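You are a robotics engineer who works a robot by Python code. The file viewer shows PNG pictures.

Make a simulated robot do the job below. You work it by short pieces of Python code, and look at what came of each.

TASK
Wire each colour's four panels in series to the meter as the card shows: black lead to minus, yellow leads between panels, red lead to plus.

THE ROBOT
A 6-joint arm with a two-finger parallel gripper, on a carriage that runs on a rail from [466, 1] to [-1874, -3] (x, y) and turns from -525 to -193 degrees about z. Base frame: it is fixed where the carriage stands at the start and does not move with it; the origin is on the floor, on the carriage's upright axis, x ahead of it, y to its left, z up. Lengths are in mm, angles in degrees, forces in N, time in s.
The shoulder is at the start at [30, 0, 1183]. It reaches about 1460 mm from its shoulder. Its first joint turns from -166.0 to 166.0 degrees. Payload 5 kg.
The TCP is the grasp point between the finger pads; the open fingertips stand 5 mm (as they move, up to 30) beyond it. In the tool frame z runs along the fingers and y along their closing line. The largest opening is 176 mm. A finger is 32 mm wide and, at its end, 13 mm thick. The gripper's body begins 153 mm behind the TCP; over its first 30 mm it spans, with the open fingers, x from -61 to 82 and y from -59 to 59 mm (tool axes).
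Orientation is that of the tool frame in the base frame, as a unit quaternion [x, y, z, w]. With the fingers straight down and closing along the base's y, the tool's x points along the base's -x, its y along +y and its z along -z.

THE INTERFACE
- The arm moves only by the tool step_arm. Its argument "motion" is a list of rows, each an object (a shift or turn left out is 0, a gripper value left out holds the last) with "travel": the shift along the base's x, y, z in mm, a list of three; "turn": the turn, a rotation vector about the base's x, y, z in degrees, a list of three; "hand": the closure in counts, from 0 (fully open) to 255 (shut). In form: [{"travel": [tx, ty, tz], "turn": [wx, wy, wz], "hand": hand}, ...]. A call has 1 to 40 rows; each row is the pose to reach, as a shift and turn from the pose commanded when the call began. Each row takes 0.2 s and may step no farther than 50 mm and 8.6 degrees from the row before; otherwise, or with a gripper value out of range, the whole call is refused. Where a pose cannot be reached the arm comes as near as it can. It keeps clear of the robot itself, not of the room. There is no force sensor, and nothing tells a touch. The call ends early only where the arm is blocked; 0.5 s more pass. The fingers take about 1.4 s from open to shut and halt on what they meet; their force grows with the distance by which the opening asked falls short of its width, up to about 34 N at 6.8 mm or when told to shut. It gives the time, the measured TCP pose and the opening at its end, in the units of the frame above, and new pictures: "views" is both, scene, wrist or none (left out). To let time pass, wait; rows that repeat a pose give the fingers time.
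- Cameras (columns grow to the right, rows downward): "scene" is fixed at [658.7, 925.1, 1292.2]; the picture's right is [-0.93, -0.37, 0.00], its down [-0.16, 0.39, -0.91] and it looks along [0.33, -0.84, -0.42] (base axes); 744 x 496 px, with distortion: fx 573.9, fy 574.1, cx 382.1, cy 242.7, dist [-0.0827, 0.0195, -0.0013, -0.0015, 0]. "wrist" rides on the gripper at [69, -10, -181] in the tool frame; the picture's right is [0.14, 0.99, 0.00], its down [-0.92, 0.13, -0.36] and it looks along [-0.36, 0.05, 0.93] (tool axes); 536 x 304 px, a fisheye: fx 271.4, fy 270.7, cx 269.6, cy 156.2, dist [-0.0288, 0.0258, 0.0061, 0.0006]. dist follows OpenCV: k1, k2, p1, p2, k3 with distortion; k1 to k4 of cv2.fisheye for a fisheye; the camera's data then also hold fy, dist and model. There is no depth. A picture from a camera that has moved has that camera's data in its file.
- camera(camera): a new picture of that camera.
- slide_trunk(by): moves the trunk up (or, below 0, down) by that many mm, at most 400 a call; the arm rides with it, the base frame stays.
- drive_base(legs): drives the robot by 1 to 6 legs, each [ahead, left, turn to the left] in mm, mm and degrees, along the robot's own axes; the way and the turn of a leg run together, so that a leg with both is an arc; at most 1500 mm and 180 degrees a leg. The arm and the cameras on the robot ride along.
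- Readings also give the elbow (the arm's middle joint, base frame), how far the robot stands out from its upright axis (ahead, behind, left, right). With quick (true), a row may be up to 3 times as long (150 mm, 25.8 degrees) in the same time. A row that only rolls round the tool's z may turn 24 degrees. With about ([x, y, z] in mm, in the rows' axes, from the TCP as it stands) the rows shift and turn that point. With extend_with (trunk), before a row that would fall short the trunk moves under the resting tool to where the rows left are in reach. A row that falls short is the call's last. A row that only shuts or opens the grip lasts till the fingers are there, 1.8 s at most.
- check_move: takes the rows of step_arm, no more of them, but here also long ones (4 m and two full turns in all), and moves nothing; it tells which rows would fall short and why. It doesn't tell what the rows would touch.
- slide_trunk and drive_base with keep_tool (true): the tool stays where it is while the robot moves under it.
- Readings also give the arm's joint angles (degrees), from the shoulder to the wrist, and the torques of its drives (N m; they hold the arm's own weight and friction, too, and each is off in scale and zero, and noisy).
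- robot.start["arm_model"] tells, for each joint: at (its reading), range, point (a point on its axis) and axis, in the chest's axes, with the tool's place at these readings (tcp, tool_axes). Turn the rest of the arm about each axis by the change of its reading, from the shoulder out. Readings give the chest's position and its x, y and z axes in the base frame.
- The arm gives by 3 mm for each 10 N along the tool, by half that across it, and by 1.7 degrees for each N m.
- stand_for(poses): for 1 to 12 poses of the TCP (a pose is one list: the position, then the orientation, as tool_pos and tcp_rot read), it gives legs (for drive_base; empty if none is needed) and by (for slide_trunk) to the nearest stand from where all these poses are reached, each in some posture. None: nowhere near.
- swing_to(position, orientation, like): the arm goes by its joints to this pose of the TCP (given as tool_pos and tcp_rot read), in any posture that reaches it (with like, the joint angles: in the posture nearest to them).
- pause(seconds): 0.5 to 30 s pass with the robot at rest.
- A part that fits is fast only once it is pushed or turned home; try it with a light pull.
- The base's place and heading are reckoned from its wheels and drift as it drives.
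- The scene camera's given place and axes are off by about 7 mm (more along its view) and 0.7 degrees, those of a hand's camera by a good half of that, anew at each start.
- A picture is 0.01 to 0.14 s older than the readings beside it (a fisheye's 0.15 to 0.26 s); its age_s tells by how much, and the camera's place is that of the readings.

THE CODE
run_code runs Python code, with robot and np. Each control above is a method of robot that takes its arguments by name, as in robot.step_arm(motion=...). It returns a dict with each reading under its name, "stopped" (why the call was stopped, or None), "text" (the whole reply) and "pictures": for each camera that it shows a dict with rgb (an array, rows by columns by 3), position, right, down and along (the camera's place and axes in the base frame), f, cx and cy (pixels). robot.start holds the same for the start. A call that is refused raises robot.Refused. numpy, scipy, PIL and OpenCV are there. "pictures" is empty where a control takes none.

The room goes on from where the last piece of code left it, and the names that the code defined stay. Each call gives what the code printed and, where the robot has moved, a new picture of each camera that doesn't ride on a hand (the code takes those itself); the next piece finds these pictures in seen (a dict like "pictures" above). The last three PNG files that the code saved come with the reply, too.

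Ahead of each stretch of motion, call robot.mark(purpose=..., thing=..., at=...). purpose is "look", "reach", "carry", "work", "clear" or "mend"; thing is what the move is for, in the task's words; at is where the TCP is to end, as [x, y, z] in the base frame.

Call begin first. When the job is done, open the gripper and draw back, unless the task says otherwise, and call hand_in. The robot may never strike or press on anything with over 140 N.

Request:
begin()

```text
The code runs in /workdir/runs/start0.
time_s: 0.0
tool_pos: [764.0, -157.9, 1106.5]
tcp_rot: [0.0, 1.0, 0.0, 0.0]
grip_width: 176.1
joint angles: [12.1, 30.7, 0.0, 101.2, 0.0, 48.1, -12.1]
joint torques: [-1.86, -71.27, -2.0, -21.97, 0.28, 0.22, 0.09]
elbow: [390.3, -78.2, 1720.0]
trunk travel left (down, up): [-150.0, 200.0]
robot x, y, heading: [2.0, -0.3, 0.0]
stands out: [828.0, 2104.0, 341.0, 277.0]
chest position: [0.7, -0.4, 1182.7]
chest axes: [[1.0, 0.0, 0.0], [0.0, 1.0, 0.0], [0.0, 0.0, 1.0]]
at 0 s; pictures: scene
```

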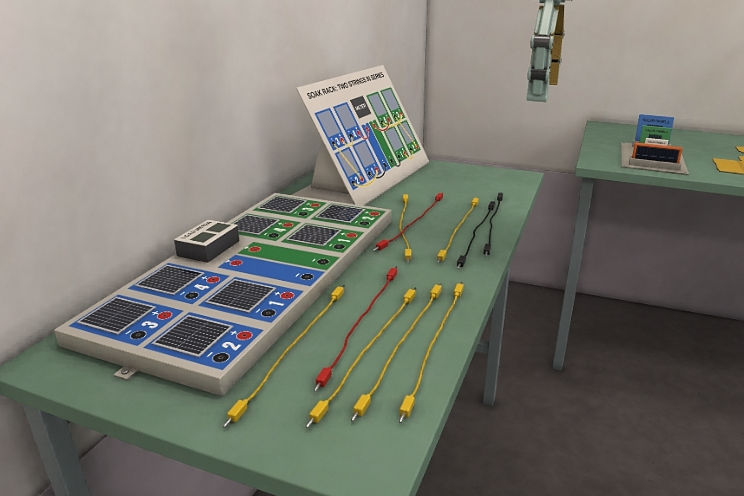

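```python
import cv2, json
from PIL import Image
print({k:(v if k!='pictures' else list(v)) for k,v in robot.start.items()})
s=robot.camera(camera='scene'); w=robot.camera(camera='wrist')
S=s['pictures']['scene']; W=w['pictures']['wrist']
print({k:v for k,v in S.items() if k!='rgb'}); print({k:v for k,v in W.items() if k!='rgb'})
def save(rgb,name,box=None,z=2):
    if box is not None: rgb=rgb[box[1]:box[3],box[0]:box[2]]
    Image.fromarray(cv2.resize(rgb,None,fx=z,fy=z,interpolation=cv2.INTER_CUBIC)).save(name)
save(S['rgb'],'card.png',(280,55,440,215),7)
save(S['rgb'],'s.png',(30,170,540,450),3)
save(W['rgb'],'w.png',None,2)
```

```text
{'stopped': None, 'text': 'time_s: 0.0\ntool_pos: [764.0, -157.9, 1106.5]\ntcp_rot: [0.0, 1.0, 0.0, 0.0]\ngrip_width: 176.1\njoint angles: [12.1, 30.7, 0.0, 101.2, 0.0, 48.1, -12.1]\njoint torques: [-1.86, -71.27, -2.0, -21.97, 0.28, 0.22, 0.09]\nelbow: [390.3, -78.2, 1720.0]\ntrunk travel left (down, up): [-150.0, 200.0]\nrobot x, y, heading: [2.0, -0.3, 0.0]\nstands out: [828.0, 2104.0, 341.0, 277.0]\nchest position: [0.7, -0.4, 1182.7]\nchest axes: [[1.0, 0.0, 0.0], [0.0, 1.0, 0.0], [0.0, 0.0, 1.0]]', 'time_s': 0.0, 'tool_pos': [764.0, -157.9, 1106.5], 'tcp_rot': [0.0, 1.0, 0.0, 0.0], 'grip_width': 176.1, 'joint angles': [12.1, 30.7, 0.0, 101.2, 0.0, 48.1, -12.1], 'joint torques': [-1.86, -71.27, -2.0, -21.97, 0.28, 0.22, 0.09], 'elbow': [390.3, -78.2, 1720.0], 'trunk travel left (down, up)': [-150.0, 200.0], 'robot x, y, heading': [2.0, -0.3, 0.0], 'stands out': [828.0, 2104.0, 341.0, 277.0], 'chest position': [0.7, -0.4, 1182.7], 'chest axes': [[1.0, 0.0, 0.0], [0.0, 1.0, 0.0], [0.0, 0.0, 1.0]], 'pictures': ['scene', 'wrist'], 'arm_model': {'at': [12.09, 30.66, 0.0, 101.19, 0.0, 48.14, -12.09], 'range': [[-164.0, 164.0], [-84.0,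 118.0], [0.0, 0.0], [2.0, 147.0], [-164.0, 164.0], [-115.0, 115.0], [-172.0, 172.0]], 'point': [[30.0, 0.0, -178.0], [30.0, 0.0, 0.0], [127.2, -20.8, 167.6], [391.8, -77.5, 535.8], [530.8, -107.3, 468.9], [763.8, -157.2, 255.4], [763.8, -157.2, 185.4]], 'axis': [[0.0, 0.0, -1.0], [0.2095, 0.9778, 0.0], [0.0, 0.0, 0.0], [0.2095, 0.9778, 0.0], [0.7283, -0.156, -0.6673], [0.2094, 0.9778, 0.0], [0.0, -0.0001, -1.0]], 'slides': [False, False, False, False, False, False, False], 'tcp': [763.8, -157.2, -77.6], 'tool_axes': [[-1.0, 0.0, 0.0], [0.0, 1.0, -0.0001], [0.0, -0.0001, -1.0]]}}
{'position': array([ 658.7,  925.1, 1292.2]), 'right': array([-0.9295, -0.3689,  0.    ]), 'down': array([-0.1552,  0.3911, -0.9072]), 'along': array([ 0.3346, -0.8432, -0.4208]), 'f': 573.9, 'cx': 382.1, 'cy': 242.7, 'fy': 574.1, 'dist': array([-0.0827,  0.0195, -0.0013, -0.0015,  0.    ]), 'model': 'radial', 'age_s': 0.112}
{'position': array([ 693.6, -167.4, 1286.2]), 'right': array([-1.366e-01,  9.906e-01, -4.000e-04]), 'down': array([0.9228, 0.1273, 0.3637]), 'along': array([ 0.3604,  0.0494, -0.9315]), 'f': 271.4, 'cx': 269.6, 'cy': 156.2, 'fy': 270.7, 'dist': array([-0.0288,  0.0258,  0.0061,  0.0006]), 'model': 'fisheye', 'age_s': 0.172}
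at 0 s; pictures: card.png, s.png, w.png
```

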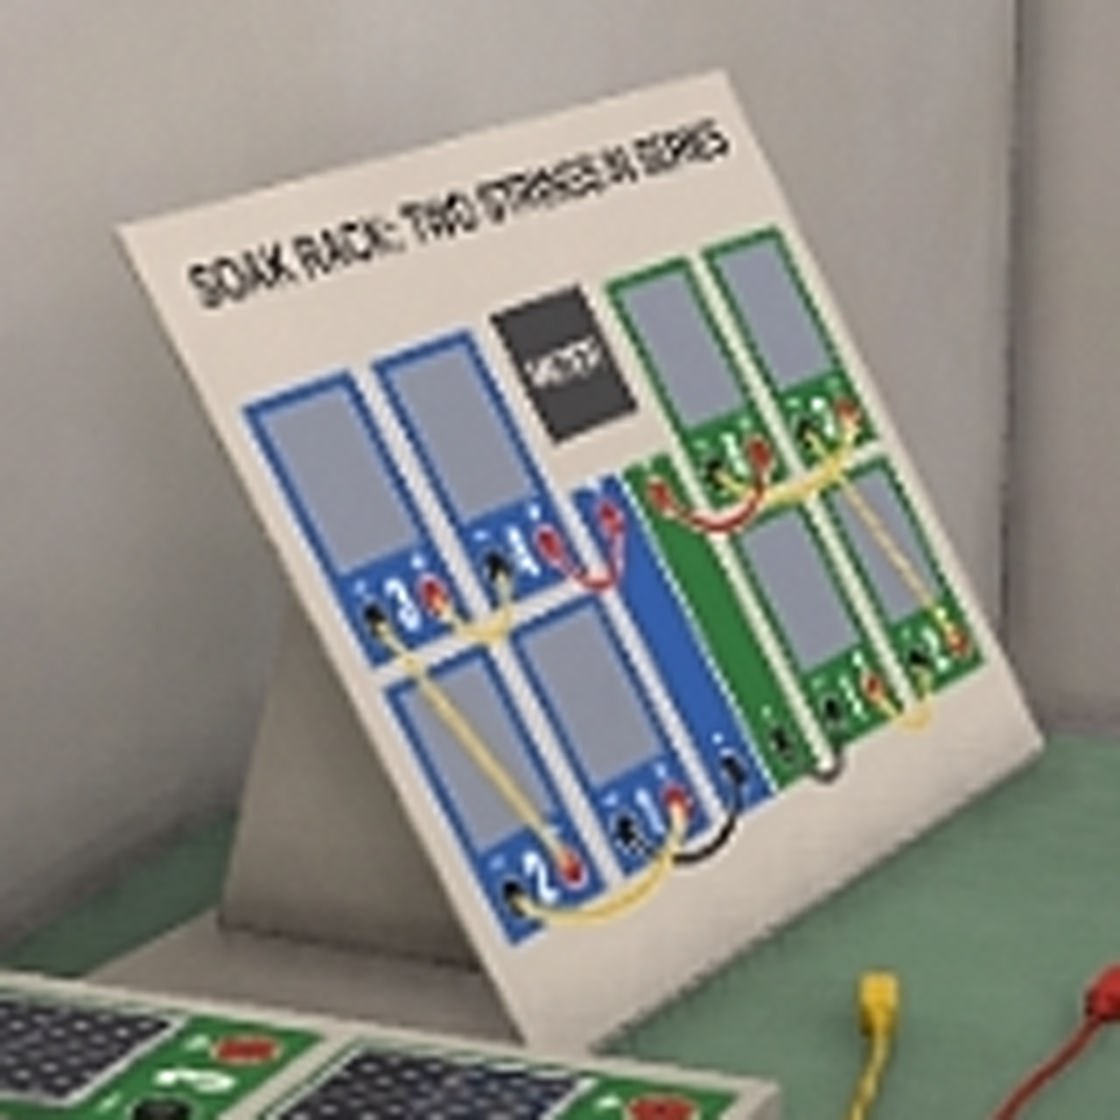

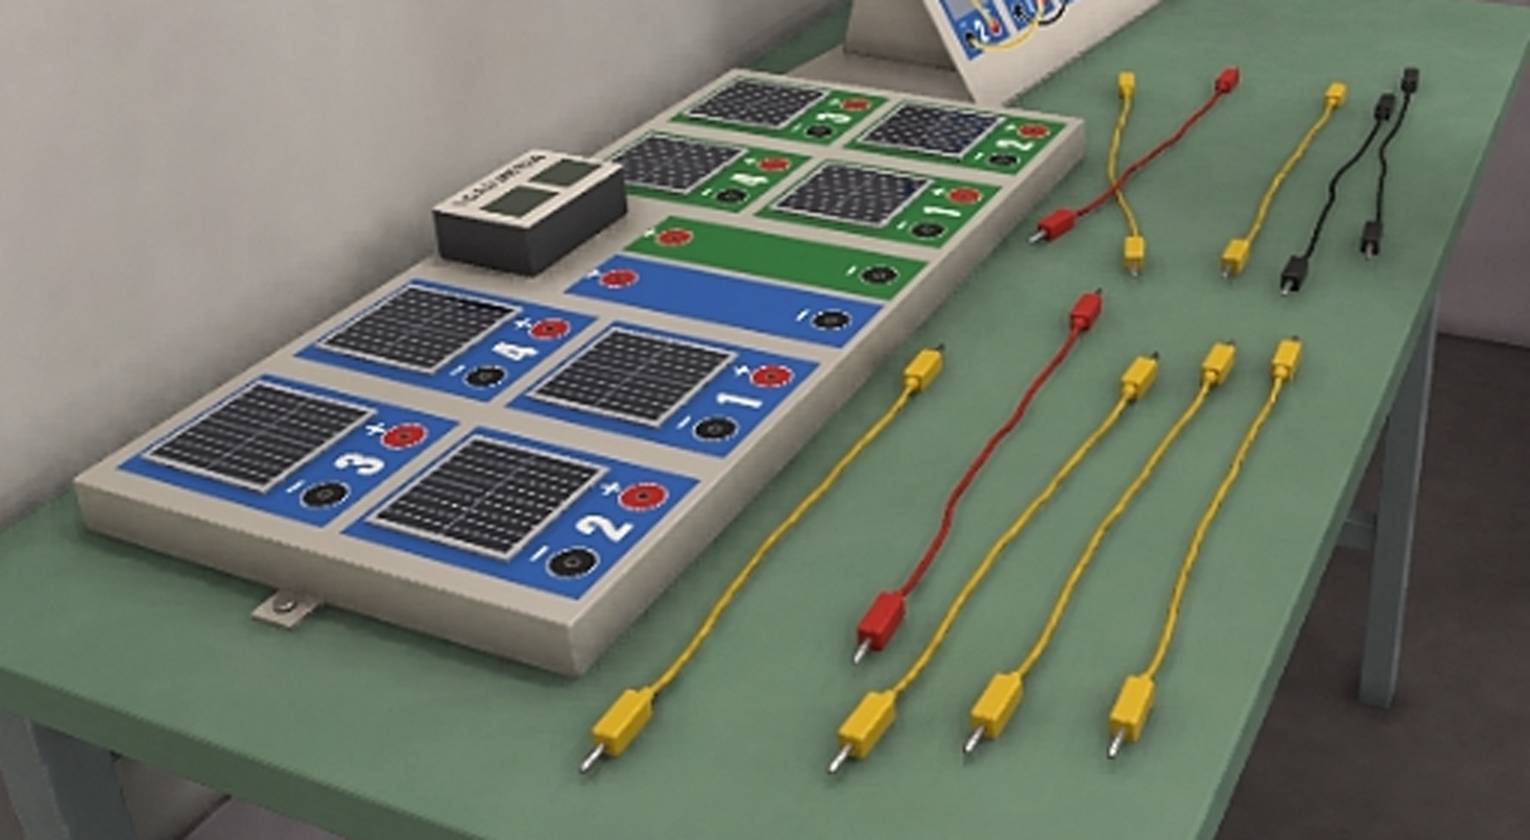

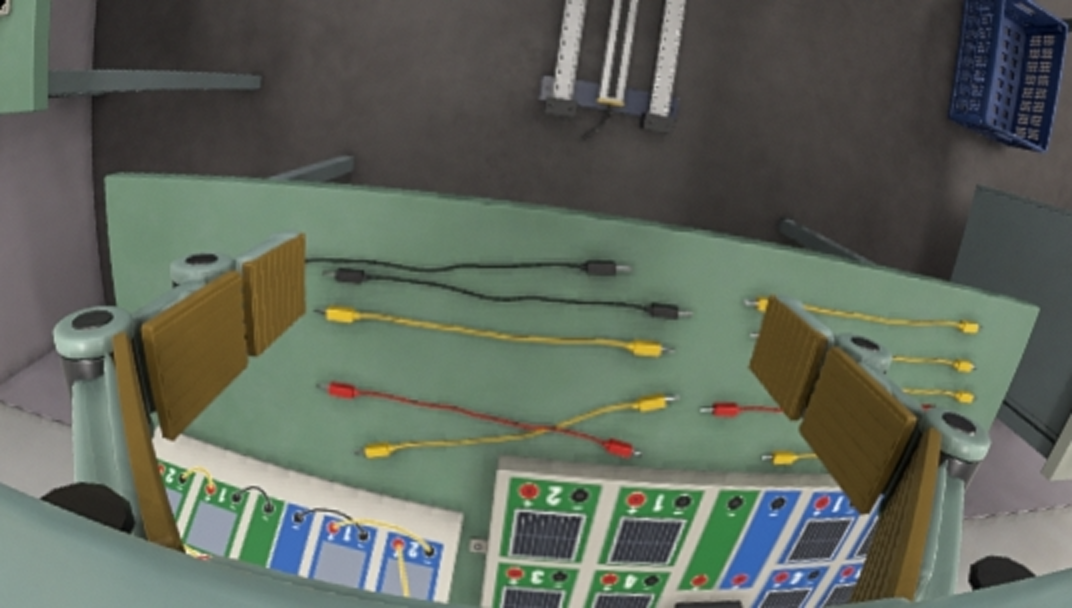

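```python
from scipy.spatial.transform import Rotation as Rot
from scipy.optimize import least_squares
np.set_printoptions(precision=2,suppress=True,linewidth=160)
def Kof(P): return np.array([[P['f'],0,P['cx']],[0,P['fy'],P['cy']],[0,0,1.]])
def Rof(P):
    M=np.array([P['right'],P['down'],P['along']],float).T
    u,_,vt=np.linalg.svd(M); return u@vt
def rayc(P,uv):
    uv=np.array(uv,float).reshape(-1,1,2)
    if P['model']=='fisheye': n=cv2.fisheye.undistortPoints(uv,Kof(P),np.array(P['dist'],float))
    else: n=cv2.undistortPointsIter(uv,Kof(P),np.array(P['dist'],float),None,None,(3,50,1e-9))
    n=n.reshape(-1,2); d=np.c_[n,np.ones(len(n))]; return d/np.linalg.norm(d,axis=1)[:,None]
def ray(P,uv): return (rayc(P,uv)@Rof(P).T)
def projc(P,X):
    X=np.atleast_2d(X)
    if P['model']=='fisheye':
        r=np.hypot(X[:,0],X[:,1]); th=np.arctan2(r,X[:,2]); k=P['dist']
        td=th*(1+k[0]*th**2+k[1]*th**4+k[2]*th**6+k[3]*th**8); s=td/np.maximum(r,1e-9)
        return np.c_[P['f']*X[:,0]*s+P['cx'],P['fy']*X[:,1]*s+P['cy']]
    x=X[:,0]/X[:,2]; y=X[:,1]/X[:,2]; k1,k2,p1,p2,k3=P['dist']; r2=x*x+y*y; c=1+k1*r2+k2*r2**2+k3*r2**3
    return np.c_[P['f']*(x*c+2*p1*x*y+p2*(r2+2*x*x))+P['cx'],P['fy']*(y*c+p1*(r2+2*y*y)+2*p2*x*y)+P['cy']]
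def proj(P,X): return projc(P,(np.atleast_2d(X)-P['position'])@Rof(P))
def onz(P,uv,z):
    d=ray(P,uv); t=(z-P['position'][2])/d[:,2]; return (P['position']+d*t[:,None]).squeeze()
def tri(obs):
    A=np.zeros((3,3));b=np.zeros(3)
    for P,uv in obs:
        d=ray(P,uv)[0];M=np.eye(3)-np.outer(d,d);A+=M;b+=M@P['position']
    X=np.linalg.solve(A,b); return X,[np.round(proj(P,X)[0]-uv,1) for P,uv in obs]
S0,W0=S,W
def s3(u,v): return (30+(u+.5)/3-.5,170+(v+.5)/3-.5)
def w2(u,v): return ((u+.5)/2-.5,(v+.5)/2-.5)
for n,a,b in [('G2+',(1034,131),(528,492)),('G2-',(1003,160),(580,496)),('G1+',(963,195),(637,500)),('G1-',(927,230),(683,502)),('GM-',(878,274),(735,503)),('BM-',(830,320),(779,503)),('B1+',(771,376),(822,503)),('GM+',(673,237),(699,581)),('BM+',(619,278),(740,580)),('G3+',(853,105),(514,574)),
  ('redA',(1057,224),(619,448)),('redB',(1227,80),(341,390)),('y',(1134,252),(652,403)),('y',(1126,85),(377,451)),('y',(1235,256),(646,348)),('y',(1335,95),(340,315)),('k',(1294,272),(664,311)),('k',(1372,238),(601,268)),('r',(1085,310),(725,409)),('y',(1131,708),(969,327)),('y',(996,703),(964,366))]:
    print(n,*tri([(S0,s3(*a)),(W0,w2(*b))]))
save(W0['rgb'],'w.png',(130,110,400,304),5)
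save(S0['rgb'],'s.png',(200,370,440,440),6)
```

```text
G2+ [1088.67 -126.55  829.19] [array([2.3, 2.2]), array([-0.2,  3. ])]
G2- [1087.49  -68.74  829.41] [array([2.5, 2.4]), array([-0.2,  3.1])]
G1+ [1087.28   -3.27  830.1 ] [array([2.8, 2.7]), array([-0.2,  3.3])]
G1- [1086.82   52.36  829.57] [array([2.8, 2.7]), array([-0.1,  3.1])]
GM- [1086.37  119.37  829.83] [array([3.2, 3.1]), array([-0.1,  3.2])]
BM- [1085.35  180.7   829.9 ] [array([3.3, 3.2]), array([-0.1,  3.1])]
B1+ [1085.32  246.89  829.67] [array([3.3, 3.2]), array([-0. ,  2.8])]
GM+ [1229.48  120.29  828.98] [array([2.5, 3.1]), array([-0. ,  2.6])]
BM+ [1227.52  181.25  829.83] [array([2.5, 3. ]), array([-0. ,  2.4])]
G3+ [1233.95 -126.27  827.5 ] [array([2. , 2.5]), array([-0.2,  2.7])]
redA [1033.19  -33.43  806.18] [array([2.9, 2.3]), array([-0.2,  3.3])]
redB [1006.71 -341.9   804.95] [array([2.7, 2. ]), array([-0.4,  3.8])]
y [971.14 -10.99 807.46] [array([3.1, 2.2]), array([-0.3,  3.4])]
y [1080.51 -301.89  804.35] [array([2.2, 2. ]), array([-0.3,  3.1])]
y [909.71 -31.69 806.8 ] [array([3.4, 1.9]), array([-0.3,  3.7])]
y [ 917.13 -340.17  806.52] [array([2.9, 1.6]), array([-0.3,  3.8])]
k [868.36 -22.61 807.64] [array([3.6, 1.8]), array([-0.3,  3.9])]
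k [834.08 -91.45 807.35] [array([3.3, 1.4]), array([-0.3,  3.7])]
r [971.61  74.01 806.86] [array([3.7, 2.6]), array([-0.2,  3.6])]
y [831.38 392.1  805.31] [array([4.2, 2.1]), array([-0.3,  2.3])]
y [884.11 411.68 806.29] [array([4.3, 2.5]), array([-0.2,  2.4])]
at 0 s; pictures: w.png, s.png
```

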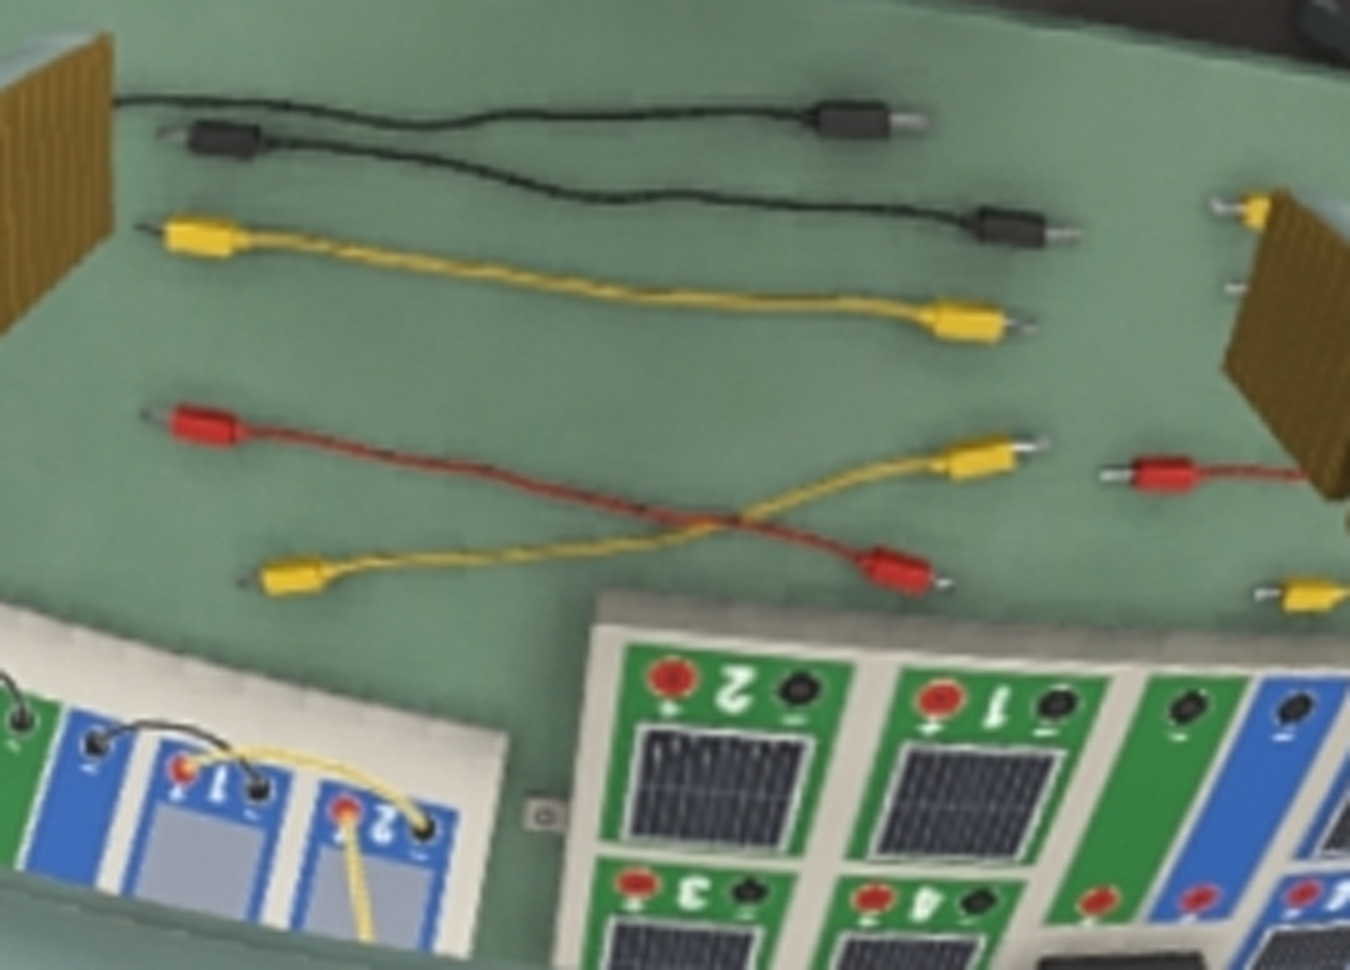

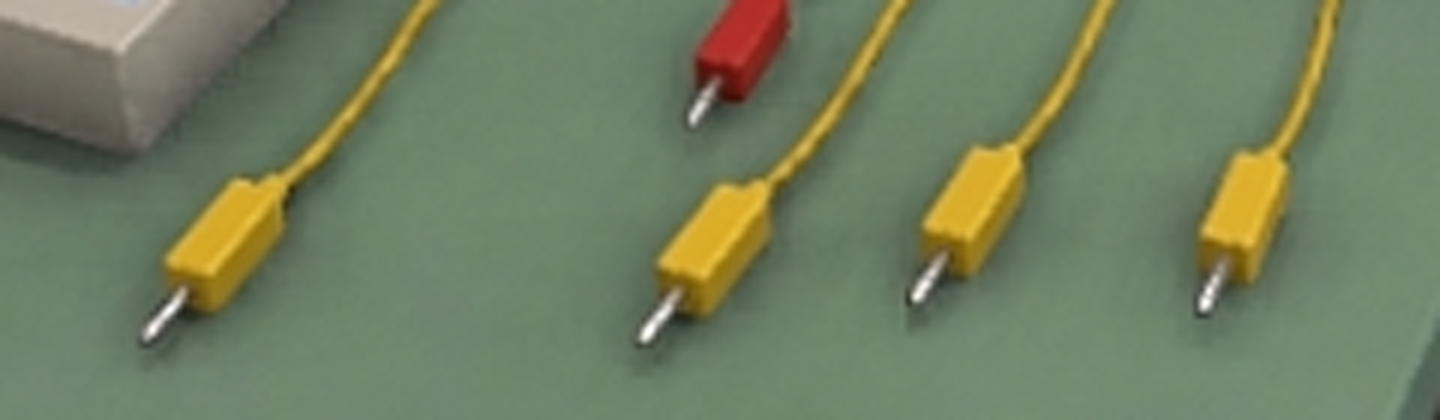

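```python
def rect(P,x0,x1,y0,y1,z,res=0.5):
    # top view: rows = -x (far at top), cols = -y (left is +y)
    xs=np.arange(x1,x0,-res); ys=np.arange(y1,y0,-res)
    X,Y=np.meshgrid(xs,ys,indexing='ij')
    uv=proj(P,np.c_[X.ravel(),Y.ravel(),np.full(X.size,z)]).astype(np.float32)
    return cv2.remap(P['rgb'],uv[:,0].reshape(X.shape),uv[:,1].reshape(X.shape),cv2.INTER_CUBIC)
Image.fromarray(rect(S0,740,1440,-560,560,830,0.7)).save('a.png')
Image.fromarray(rect(W0,740,1440,-560,560,807,0.7)).save('b.png')
save(S0['rgb'],'c.png',(130,240,330,380),7)
for n,uv in [('table corner',(543,172)),('edge',(415,495)),('back',(0,367)),('back2',(300,178)),('card fl',(357,206)),('card fr',(429,161))]:
    print(n,onz(S0,uv,800))
```

```text
table corner [ 803.98 -665.35  800.  ]
edge [784.11 514.43 800.  ]
back [1399.6   531.26  800.  ]
back2 [1409.01 -365.    800.  ]
card fl [1181.31 -230.93  800.  ]
card fr [1132.59 -644.15  800.  ]
at 0 s; pictures: a.png, b.png, c.png
```

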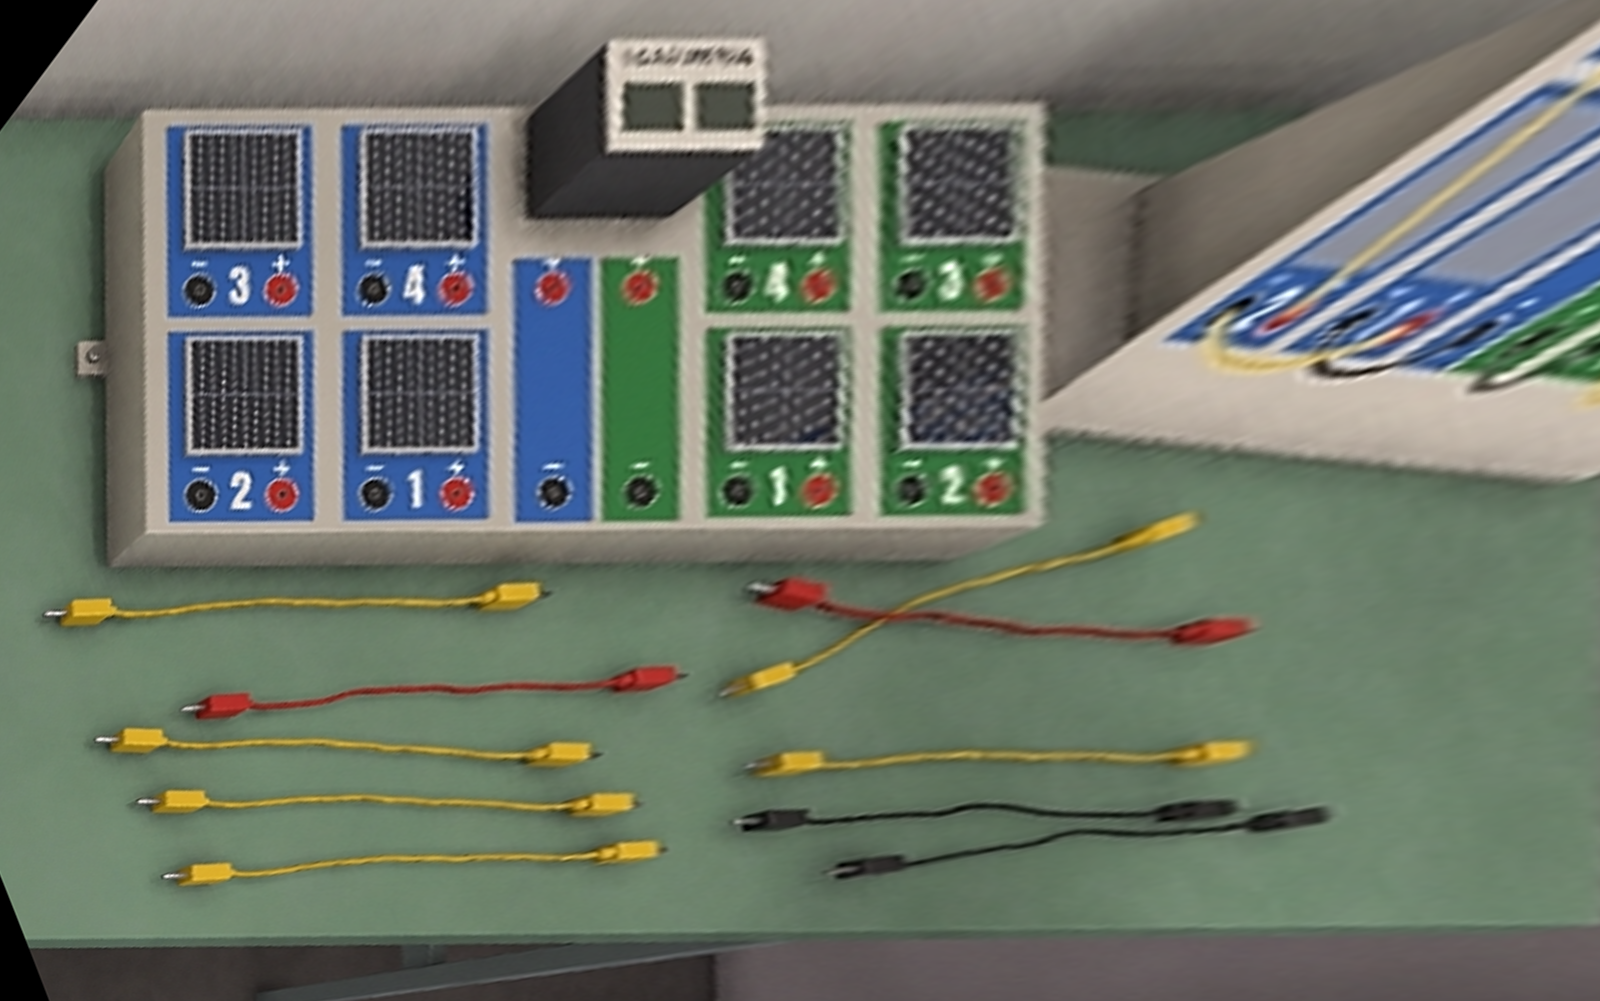

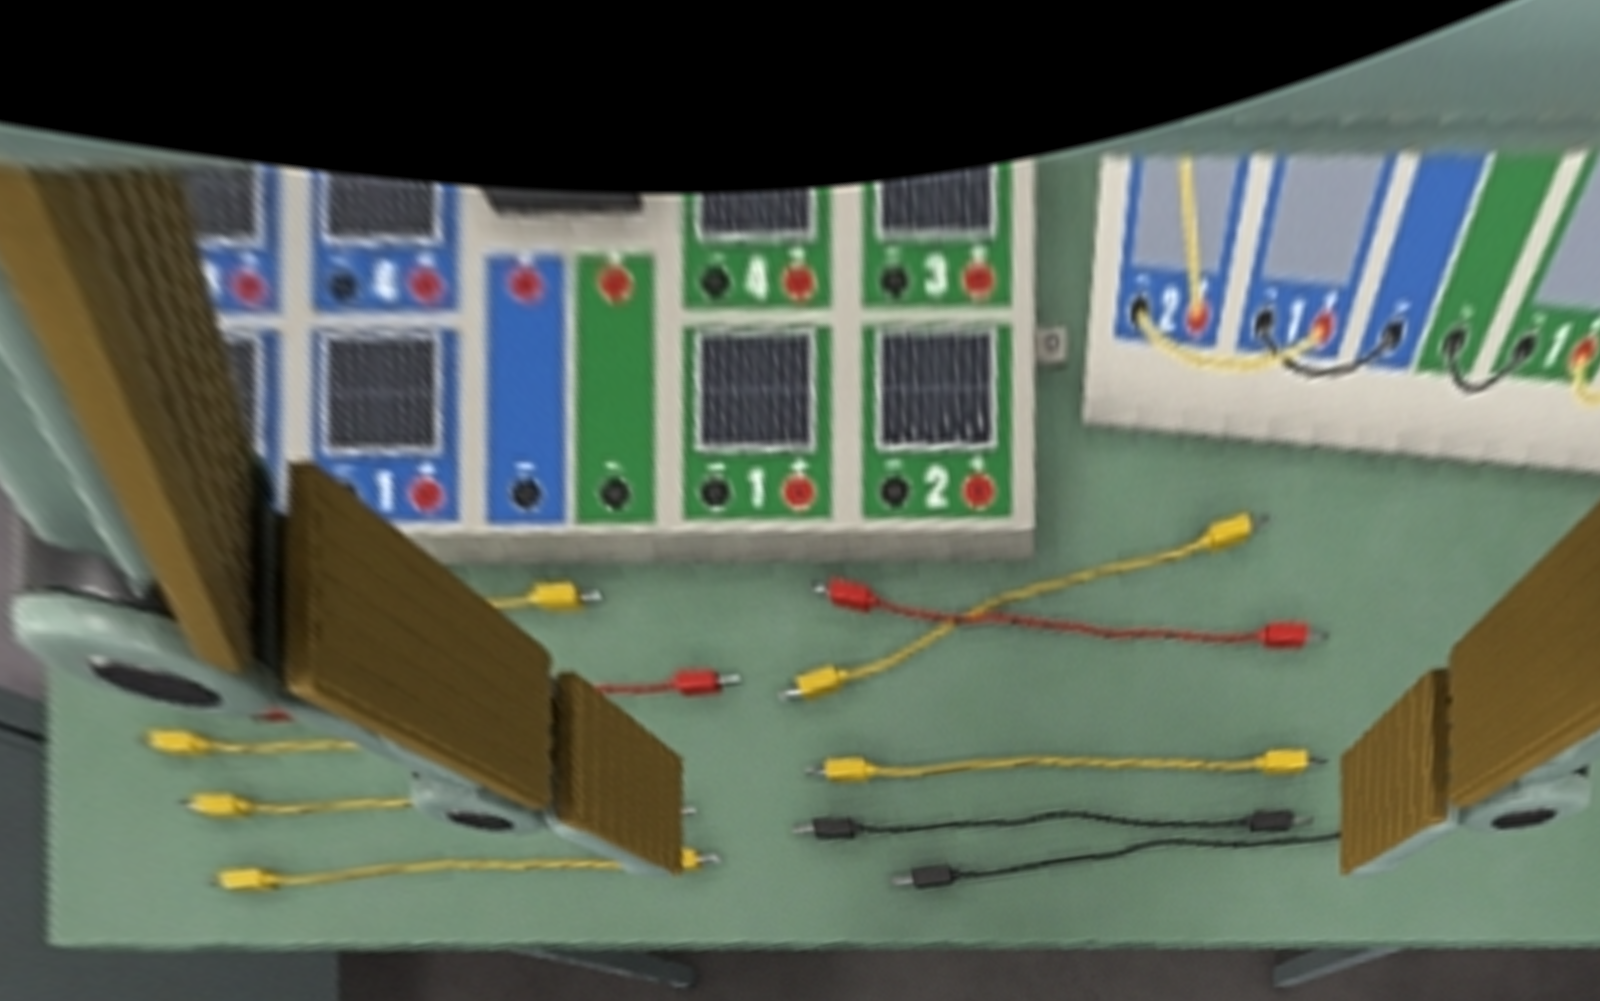

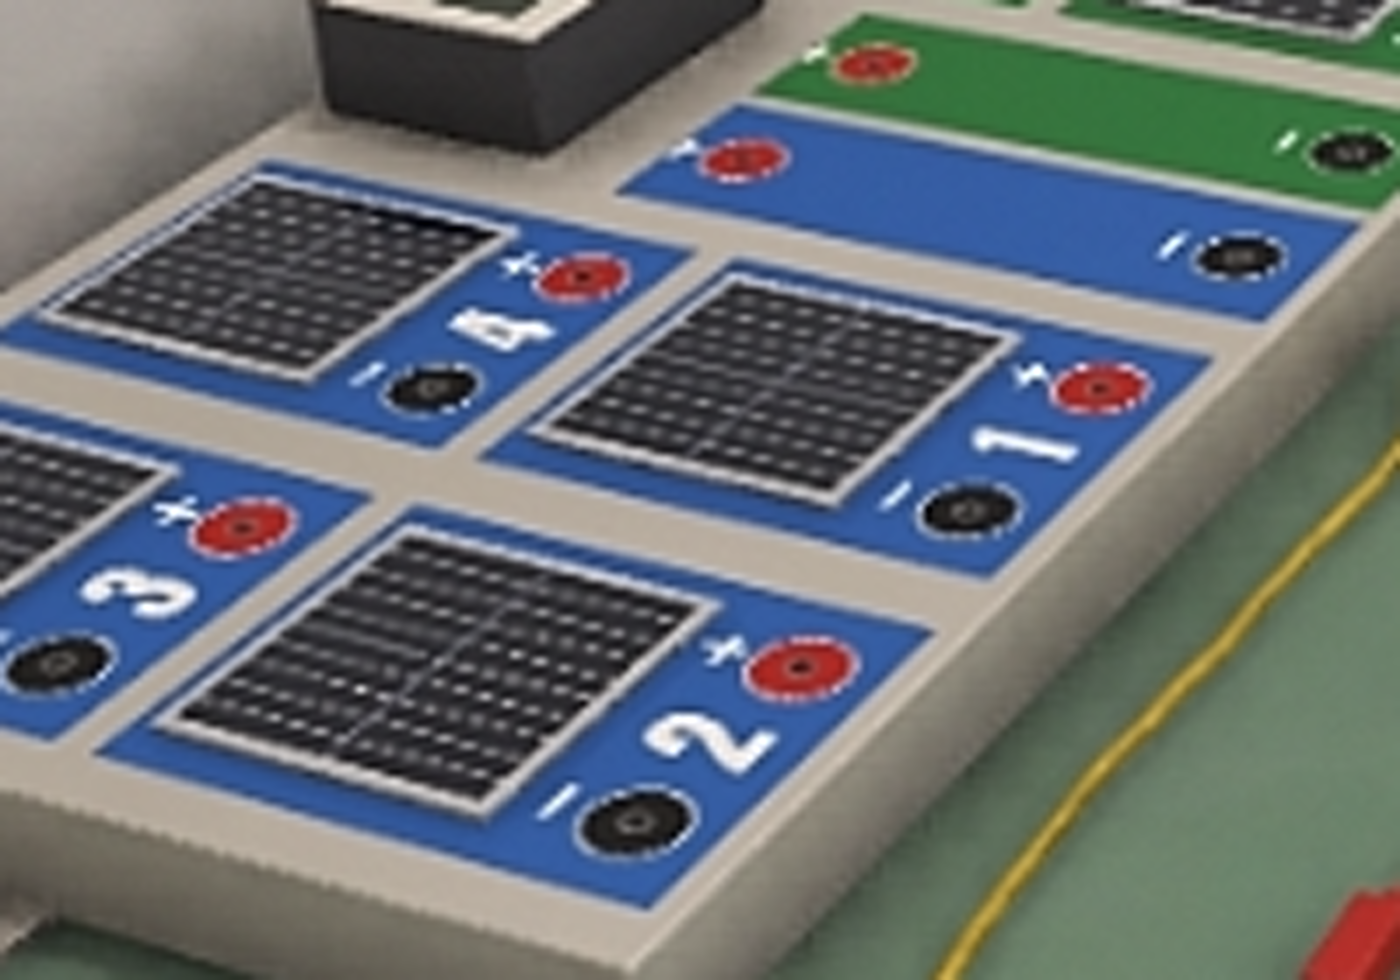

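```python
from scipy.ndimage import map_coordinates
from scipy.spatial.transform import Slerp
from scipy.special import erf
NAMES=['B2-','B2+','B1-','B1+','BM-','GM-','G1-','G1+','G2-','G2+','B3-','B3+','B4-','B4+','BM+','GM+','G4-','G4+','G3-','G3+']
def sockets(q):
    x,y,z,yaw,a,b,c,d,e=q
    ys=np.array([c+d,c-d,b+d,b-d,a,-a,-b+d,-b-d,-c+d,-c-d]*2); xs=np.r_[np.zeros(10),np.full(10,e)]
    t=np.radians(yaw); return np.c_[x+xs*np.cos(t)-ys*np.sin(t),y+xs*np.sin(t)+ys*np.cos(t),np.full(20,z)]
def toolpose(r): return np.array(r['tool_pos'],float),Rot.from_quat(r['tcp_rot']).as_matrix()
VIEWS=[]
def mkview(r,cam):
    P=dict(r['pictures'][cam]); P['cam']=cam; P['tp'],P['tR']=toolpose(r); P['obs']={}; P['w']=r['grip_width']; return P
CAL=dict(w=np.zeros(6),s=np.zeros(6),q=np.array([1090,146,830,0.3,30,126.5,248,29,143.]))
def cor(P,cal=None,extra=None):
    cal=cal or CAL; Q=dict(P); R=Rof(P); c=cal['w'] if P['cam']=='wrist' else cal['s']
    if extra is not None: c=c+extra
    Q['position']=P['position']+R@c[:3]; R=R@Rot.from_rotvec(np.radians(c[3:])).as_matrix()
    Q['right'],Q['down'],Q['along']=R.T; return Q
def samp(P,X):
    uv=proj(P,X); im=P['rgb'].astype(np.float32)
    return np.stack([map_coordinates(im[...,k],[uv[:,1],uv[:,0]],order=1,mode='nearest') for k in range(3)],1)
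_g=np.array([(a,b,0) for a in np.arange(-14,14.1,.7) for b in np.arange(0,14.1,.7) if 5<np.hypot(a,b)<14 and not(abs(a)>11.3 and b<7)])
def findsock(P,X,name,rng=7):
    # coarse: disc against field colour ; fine: point symmetry
    ang=np.linspace(0,2*np.pi,24,endpoint=False); ring=np.c_[np.cos(ang),np.sin(ang),0*ang]
    offs=np.array([(a,b,0) for a in np.arange(-rng,rng+.1,1) for b in np.arange(-rng,rng+.1,1)])
    def ch(I): return I[...,2]-(I[...,0]+I[...,1])/2 if name[0]=='B' else I[...,1]-(I[...,0]+I[...,2])/2
    def S_(r): return samp(P,(X+offs[:,None]+ring[None]*r).reshape(-1,3)).reshape(len(offs),24,3)
    sc=ch(S_(14)).mean(1)-ch(S_(8)).mean(1); c=X+offs[sc.argmax()]
    def f(p):
        cc=c+[p[0],p[1],0]; return (samp(P,cc+_g)-samp(P,cc-_g)).ravel()
    r=least_squares(f,[0.01,0.01],diff_step=None,x_scale=1,loss='soft_l1',f_scale=15,jac=lambda p:np.stack([(f(p+d)-f(p-d))/.4 for d in np.eye(2)*.2],1))
    c=c+[*r.x,0]; return proj(P,c)[0],c,np.sqrt(np.mean(r.fun**2)),sc.max()
def detect(P,names=None,rng=7,maxres=16,minsc=28,verbose=False):
    Q=cor(P); SX=sockets(CAL['q']); h,w=P['rgb'].shape[:2]; P['obs']={}
    for n,X in zip(NAMES,SX):
        if names is not None and n not in names: continue
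        uv=proj(Q,X+np.array([[15,0,0],[-15,0,0],[0,15,0],[0,-15,0]]))
        if (uv<1).any() or (uv[:,0]>w-2).any() or (uv[:,1]>h-2).any(): continue
        u,c,res,sc=findsock(Q,X,n,rng); ok=res<maxres and sc>minsc
        if verbose: print(n,u,(c-X)[:2],round(res,1),round(sc),ok)
        if ok: P['obs'][n]=u
def ba(verbose=True,sp=0.25,sr=0.04):
    V=[v for v in VIEWS if v['obs']]; wi=[i for i,v in enumerate(V) if v['cam']=='wrist']
    def unpack(p): return dict(w=p[:6],s=p[6:12],q=p[12:21])
    def f(p,split=False):
        c=unpack(p); SX=sockets(c['q']); out=[]
        for i,v in enumerate(V):
            ex=p[21+6*wi.index(i):27+6*wi.index(i)] if i in wi else None
            idx=[NAMES.index(n) for n in v['obs']]
            out.append((proj(cor(v,c,ex),SX[idx])-np.array(list(v['obs'].values()))).ravel()/0.2)
        if split: return out
        out+= [c['w']/np.array([3,3,4,.35,.35,.35]),c['s']/np.array([5,5,9,.6,.6,.6]),p[21:]/np.tile([sp]*3+[sr]*3,len(wi))]
        return np.concatenate(out)
    p0=np.r_[CAL['w'],CAL['s'],CAL['q'],np.zeros(6*len(wi))]
    r=least_squares(f,p0,loss='soft_l1',f_scale=2)
    CAL.update(unpack(r.x)); sd=np.sqrt(np.diag(np.linalg.inv(r.jac.T@r.jac)))
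    for k,i in enumerate(wi): V[i]['ex']=r.x[21+6*k:27+6*k]
    if verbose:
        print('w',CAL['w'],sd[:6]);print('s',CAL['s'],sd[6:12]);print('q',CAL['q'],sd[12:21])
        print('rms px',[(len(o)//2,round(float(np.sqrt(np.mean(o**2))*.2),2)) for o in f(r.x,True)])
    global SK; SK=dict(zip(NAMES,sockets(CAL['q'])))
vs0=mkview(s,'scene'); vw0=mkview(w,'wrist'); VIEWS=[vs0,vw0]
detect(vs0,rng=10,verbose=True); print(); detect(vw0,rng=10,verbose=True)
ba()
```

```text
Traceback (most recent call last):
  File "code4", line 64, in <module>
    vs0=mkview(s,'scene'); vw0=mkview(w,'wrist'); VIEWS=[vs0,vw0]
  File "code4", line 13, in mkview
    P=dict(r['pictures'][cam]); P['cam']=cam; P['tp'],P['tR']=toolpose(r); P['obs']={}; P['w']=r['grip_width']; return P
                                                              ~~~~~~~~^^^
  File "code4", line 10, in toolpose
    def toolpose(r): return np.array(r['tool_pos'],float),Rot.from_quat(r['tcp_rot']).as_matrix()
                                     ~^^^^^^^^^^^^
KeyError: 'tool_pos'
at 0 s; pictures: none, as the robot has not moved
```

```python
print([k for k in s], s['text'])
LAST=robot.start
def mkview(r,cam):
    P=dict(r['pictures'][cam]); P['cam']=cam; P['tp'],P['tR']=toolpose(LAST); P['obs']={}; P['w']=LAST['grip_width']; return P
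vs0=mkview(s,'scene'); vw0=mkview(w,'wrist'); VIEWS=[vs0,vw0]
detect(vs0,rng=10,verbose=True); print(); detect(vw0,rng=10,verbose=True)
ba()
print((vw0['position']-vw0['tp'])@vw0['tR'], vw0['position'].tolist(), vw0['right'].tolist())
```

```text
['stopped', 'text', 'taken', 'pictures'] taken
B2- [220.34 357.06] [ 5.03 -3.18] 15.1 75 True
B2+ [243.89 335.03] [ 5.14 -2.  ] 12.0 121 True
B1- [267.99 312.47] [ 5.29 -4.03] 17.3 66 False
B1+ [286.59 294.99] [ 5.55 -2.91] 17.3 107 False
BM- [306.66 276.22] [ 5.73 -3.71] 27.3 61 False
GM- [322.55 261.34] [ 5.9  -4.08] 10.4 36 True
G1- [338.74 246.24] [ 6.02 -4.61] 13.5 31 True
G1+ [350.91 234.74] [ 6.41 -3.6 ] 9.7 59 True
G2- [363.86 222.83] [ 6.19 -4.94] 17.4 26 False
G2+ [373.94 213.25] [ 6.66 -3.57] 14.8 47 True
B3- [137.76 334.47] [ 5.47 -2.9 ] 10.4 68 True
B3+ [164.09 314.95] [ 5.77 -1.89] 13.6 109 True
B4- [191.28 295.09] [ 5.57 -3.34] 22.7 60 False
B4+ [212.66 279.22] [ 5.98 -2.84] 13.8 95 True
BM+ [235.73 262.37] [ 5.9  -3.29] 18.9 89 False
GM+ [254.28 248.64] [ 6.36 -4.54] 10.5 62 True
G4- [273.19 234.91] [ 6.2  -4.84] 11.2 27 False
G4+ [287.43 224.43] [ 6.49 -3.45] 8.2 51 True
G3- [302.69 213.41] [ 6.27 -5.  ] 17.0 23 False
G3+ [314.69 204.5 ] [ 6.79 -3.87] 9.0 41 True

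B2- [461.41 253.07] [ 0.77 14.81] 3.6 6 False
B2+ [443.97 261.32] [28.12 18.28] 3.0 8 False
B1- [427.62 241.9 ] [-43.58 -19.3 ] 1.3 19 False
B1+ [410.61 250.91] [-15.    -2.42] 10.9 54 True
BM- [388.59 251.31] [-14.47  -1.32] 9.5 34 True
GM- [367.16 251.12] [-14.59  -0.59] 6.5 25 False
G1- [340.95 250.54] [-14.19   0.21] 11.6 26 False
G1+ [317.62 249.4 ] [-14.28   2.55] 6.9 53 True
G2- [289.41 247.47] [-14.17   2.03] 6.3 27 False
G2+ [264.04 245.2 ] [-13.97   4.2 ] 7.6 54 True
B3- [432.96 290.22] [ 8.67 -9.67] 3.3 1 False
B3+ [423.44 285.41] [-19.44  -6.38] 7.2 16 False
B4- [404.11 291.03] [-1.28 -4.94] 27.8 9 False
B4+ [390.28 288.26] [-18.25  -2.76] 4.1 26 False
BM+ [369.36 289.35] [-17.78  -1.71] 5.8 24 False
GM+ [349.26 289.84] [-17.7   -1.34] 10.0 24 False
G4- [325.29 289.86] [-17.39  -0.56] 5.5 14 False
G4+ [304.33 289.24] [-17.48   1.79] 11.7 30 True
G3- [279.47 287.86] [-17.41   1.66] 11.7 16 False
G3+ [257.06 286.21] [-16.49   3.6 ] 6.8 36 True
w [-0.08  1.26 -1.69 -0.16  0.3   0.18] [3.   2.91 3.64 0.24 0.23 0.23]
s [2.19 3.9  2.77 0.01 0.51 0.02] [4.44 4.34 7.8  0.08 0.25 0.15]
q [1079.22  149.13  832.52    0.07   30.05  125.13  245.49   27.99  140.58] [4.68 3.98 4.95 0.25 0.48 1.01 1.99 0.27 1.36]
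rms px [(12, 0.04), (6, 0.05)]
[  70.4   -9.5 -179.7] [693.6, -167.4, 1286.2] [-0.1366, 0.9906, -0.0004]
at 0 s; pictures: none, as the robot has not moved
```

```python
detect(vs0,rng=3,maxres=30,minsc=20); detect(vw0,names=['B1+','BM-','GM-','G1-','G1+','G2-','G2+','B4+','BM+','GM+','G4-','G4+','G3-','G3+'],rng=3,maxres=30,minsc=10); ba()
Sc,Wc=cor(vs0),cor(vw0)
for n,a,b in [('redA',(1057,224),(619,448)),('redB',(1227,80),(341,390)),('y',(1134,252),(652,403)),('y',(1126,85),(377,451)),('y',(1235,256),(646,348)),('y',(1335,95),(340,315)),('k',(1294,272),(664,311)),('k',(1372,238),(601,268)),('r',(1085,310),(725,409)),('y',(1131,708),(969,327)),('y',(996,703),(964,366))]:
    print(n,*tri([(Sc,s3(*a)),(Wc,w2(*b))]))
CMD=[np.array(LAST['tool_pos'],float),Rot.from_quat(LAST['tcp_rot']).as_matrix()]
DN=np.array([0,0,-1.])
def Rpick(az,al):
    d=np.array([np.cos(np.radians(az)),np.sin(np.radians(az)),0]); a=np.radians(al)
    z=d*np.sin(a)+DN*np.cos(a); x=d*np.cos(a)-DN*np.sin(a); return np.c_[x,np.cross(z,x),z]
def Rins(az,al):
    h=np.array([np.cos(np.radians(az)),np.sin(np.radians(az)),0]); a=np.radians(al)
    z=DN*np.sin(a)+h*np.cos(a); x=DN*np.cos(a)-h*np.sin(a); return np.c_[x,np.cross(z,x),z]
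def row(p,R,hand=None):
    r=dict(travel=(p-CMD[0]).tolist(),turn=np.degrees(Rot.from_matrix(R@CMD[1].T).as_rotvec()).tolist())
    if hand is not None: r['hand']=int(round(hand))
    return r
R1=Rpick(90,47); 
print(robot.check_move(motion=[row(np.array([860,-110,910.]),R1),row(np.array([860,-45,835.]),R1),row(np.array([950,-100,1100.]),Rins(0,47)),row(np.array([1060,50,890.]),Rins(0,47)),row(np.array([1210,400,890.]),Rins(0,47))])['text'])
print(robot.check_move(motion=[row(np.array([1000,0,930.]),Rpick(180,47)),row(np.array([1000,0,830.]),Rpick(180,47)),row(np.array([1000,-100,830.]),Rpick(230,47)),row(np.array([1000,-300,830.]),Rpick(270,47))])['text'])
```

```text
w [-0.08  1.37 -2.08 -0.11  0.29  0.17] [3.   2.91 3.66 0.18 0.18 0.23]
s [2.25 4.64 3.62 0.05 0.53 0.06] [4.4  4.3  7.82 0.06 0.24 0.13]
q [1078.66  148.99  832.71    0.05   29.92  125.13  245.4    27.99  140.44] [4.43 3.83 4.74 0.24 0.31 1.   1.97 0.25 1.27]
rms px [(20, 0.05), (14, 0.05)]
redA [1025.35  -32.22  809.44] [array([-0.1, -0.1]), array([ 0. , -0.1])]
redB [ 996.69 -337.26  808.99] [array([0.1, 0.1]), array([-0. ,  0.1])]
y [964.29  -9.51 810.13] [array([-0.1, -0.1]), array([ 0. , -0.1])]
y [1069.4  -297.55  809.03] [array([-0.2, -0.2]), array([ 0. , -0.3])]
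y [903.44 -29.71 808.84] [array([-0., -0.]), array([ 0., -0.])]
y [ 908.75 -336.28  809.19] [array([-0.1, -0.1]), array([ 0. , -0.2])]
k [862.53 -20.32 809.2 ] [array([0.1, 0. ]), array([-0. ,  0.1])]
k [828.18 -88.96 808.39] [array([-0.2, -0.1]), array([ 0. , -0.2])]
r [965.24  75.25 809.57] [array([0.3, 0.2]), array([-0. ,  0.3])]
y [827.29 395.29 808.88] [array([-0.2, -0.1]), array([ 0. , -0.1])]
y [879.67 413.88 810.13] [array([-0.2, -0.1]), array([ 0. , -0.1])]
would fall short: row 3, 4, 5 (row 3: the arm can't take that pose from this posture; short by 24.0 mm and 10.0 degrees; another posture of the arm reaches the last pose; with extend_with the robot looks for a place from which the rows are in reach)
would fall short: row 1, 2, 3, 4 (row 1: joint 5 at its end (1 is at the shoulder); short by 76.0 mm and 11.0 degrees; another posture of the arm reaches the last pose; with extend_with the robot looks for a place from which the rows are in reach)
at 0 s; pictures: scene
```

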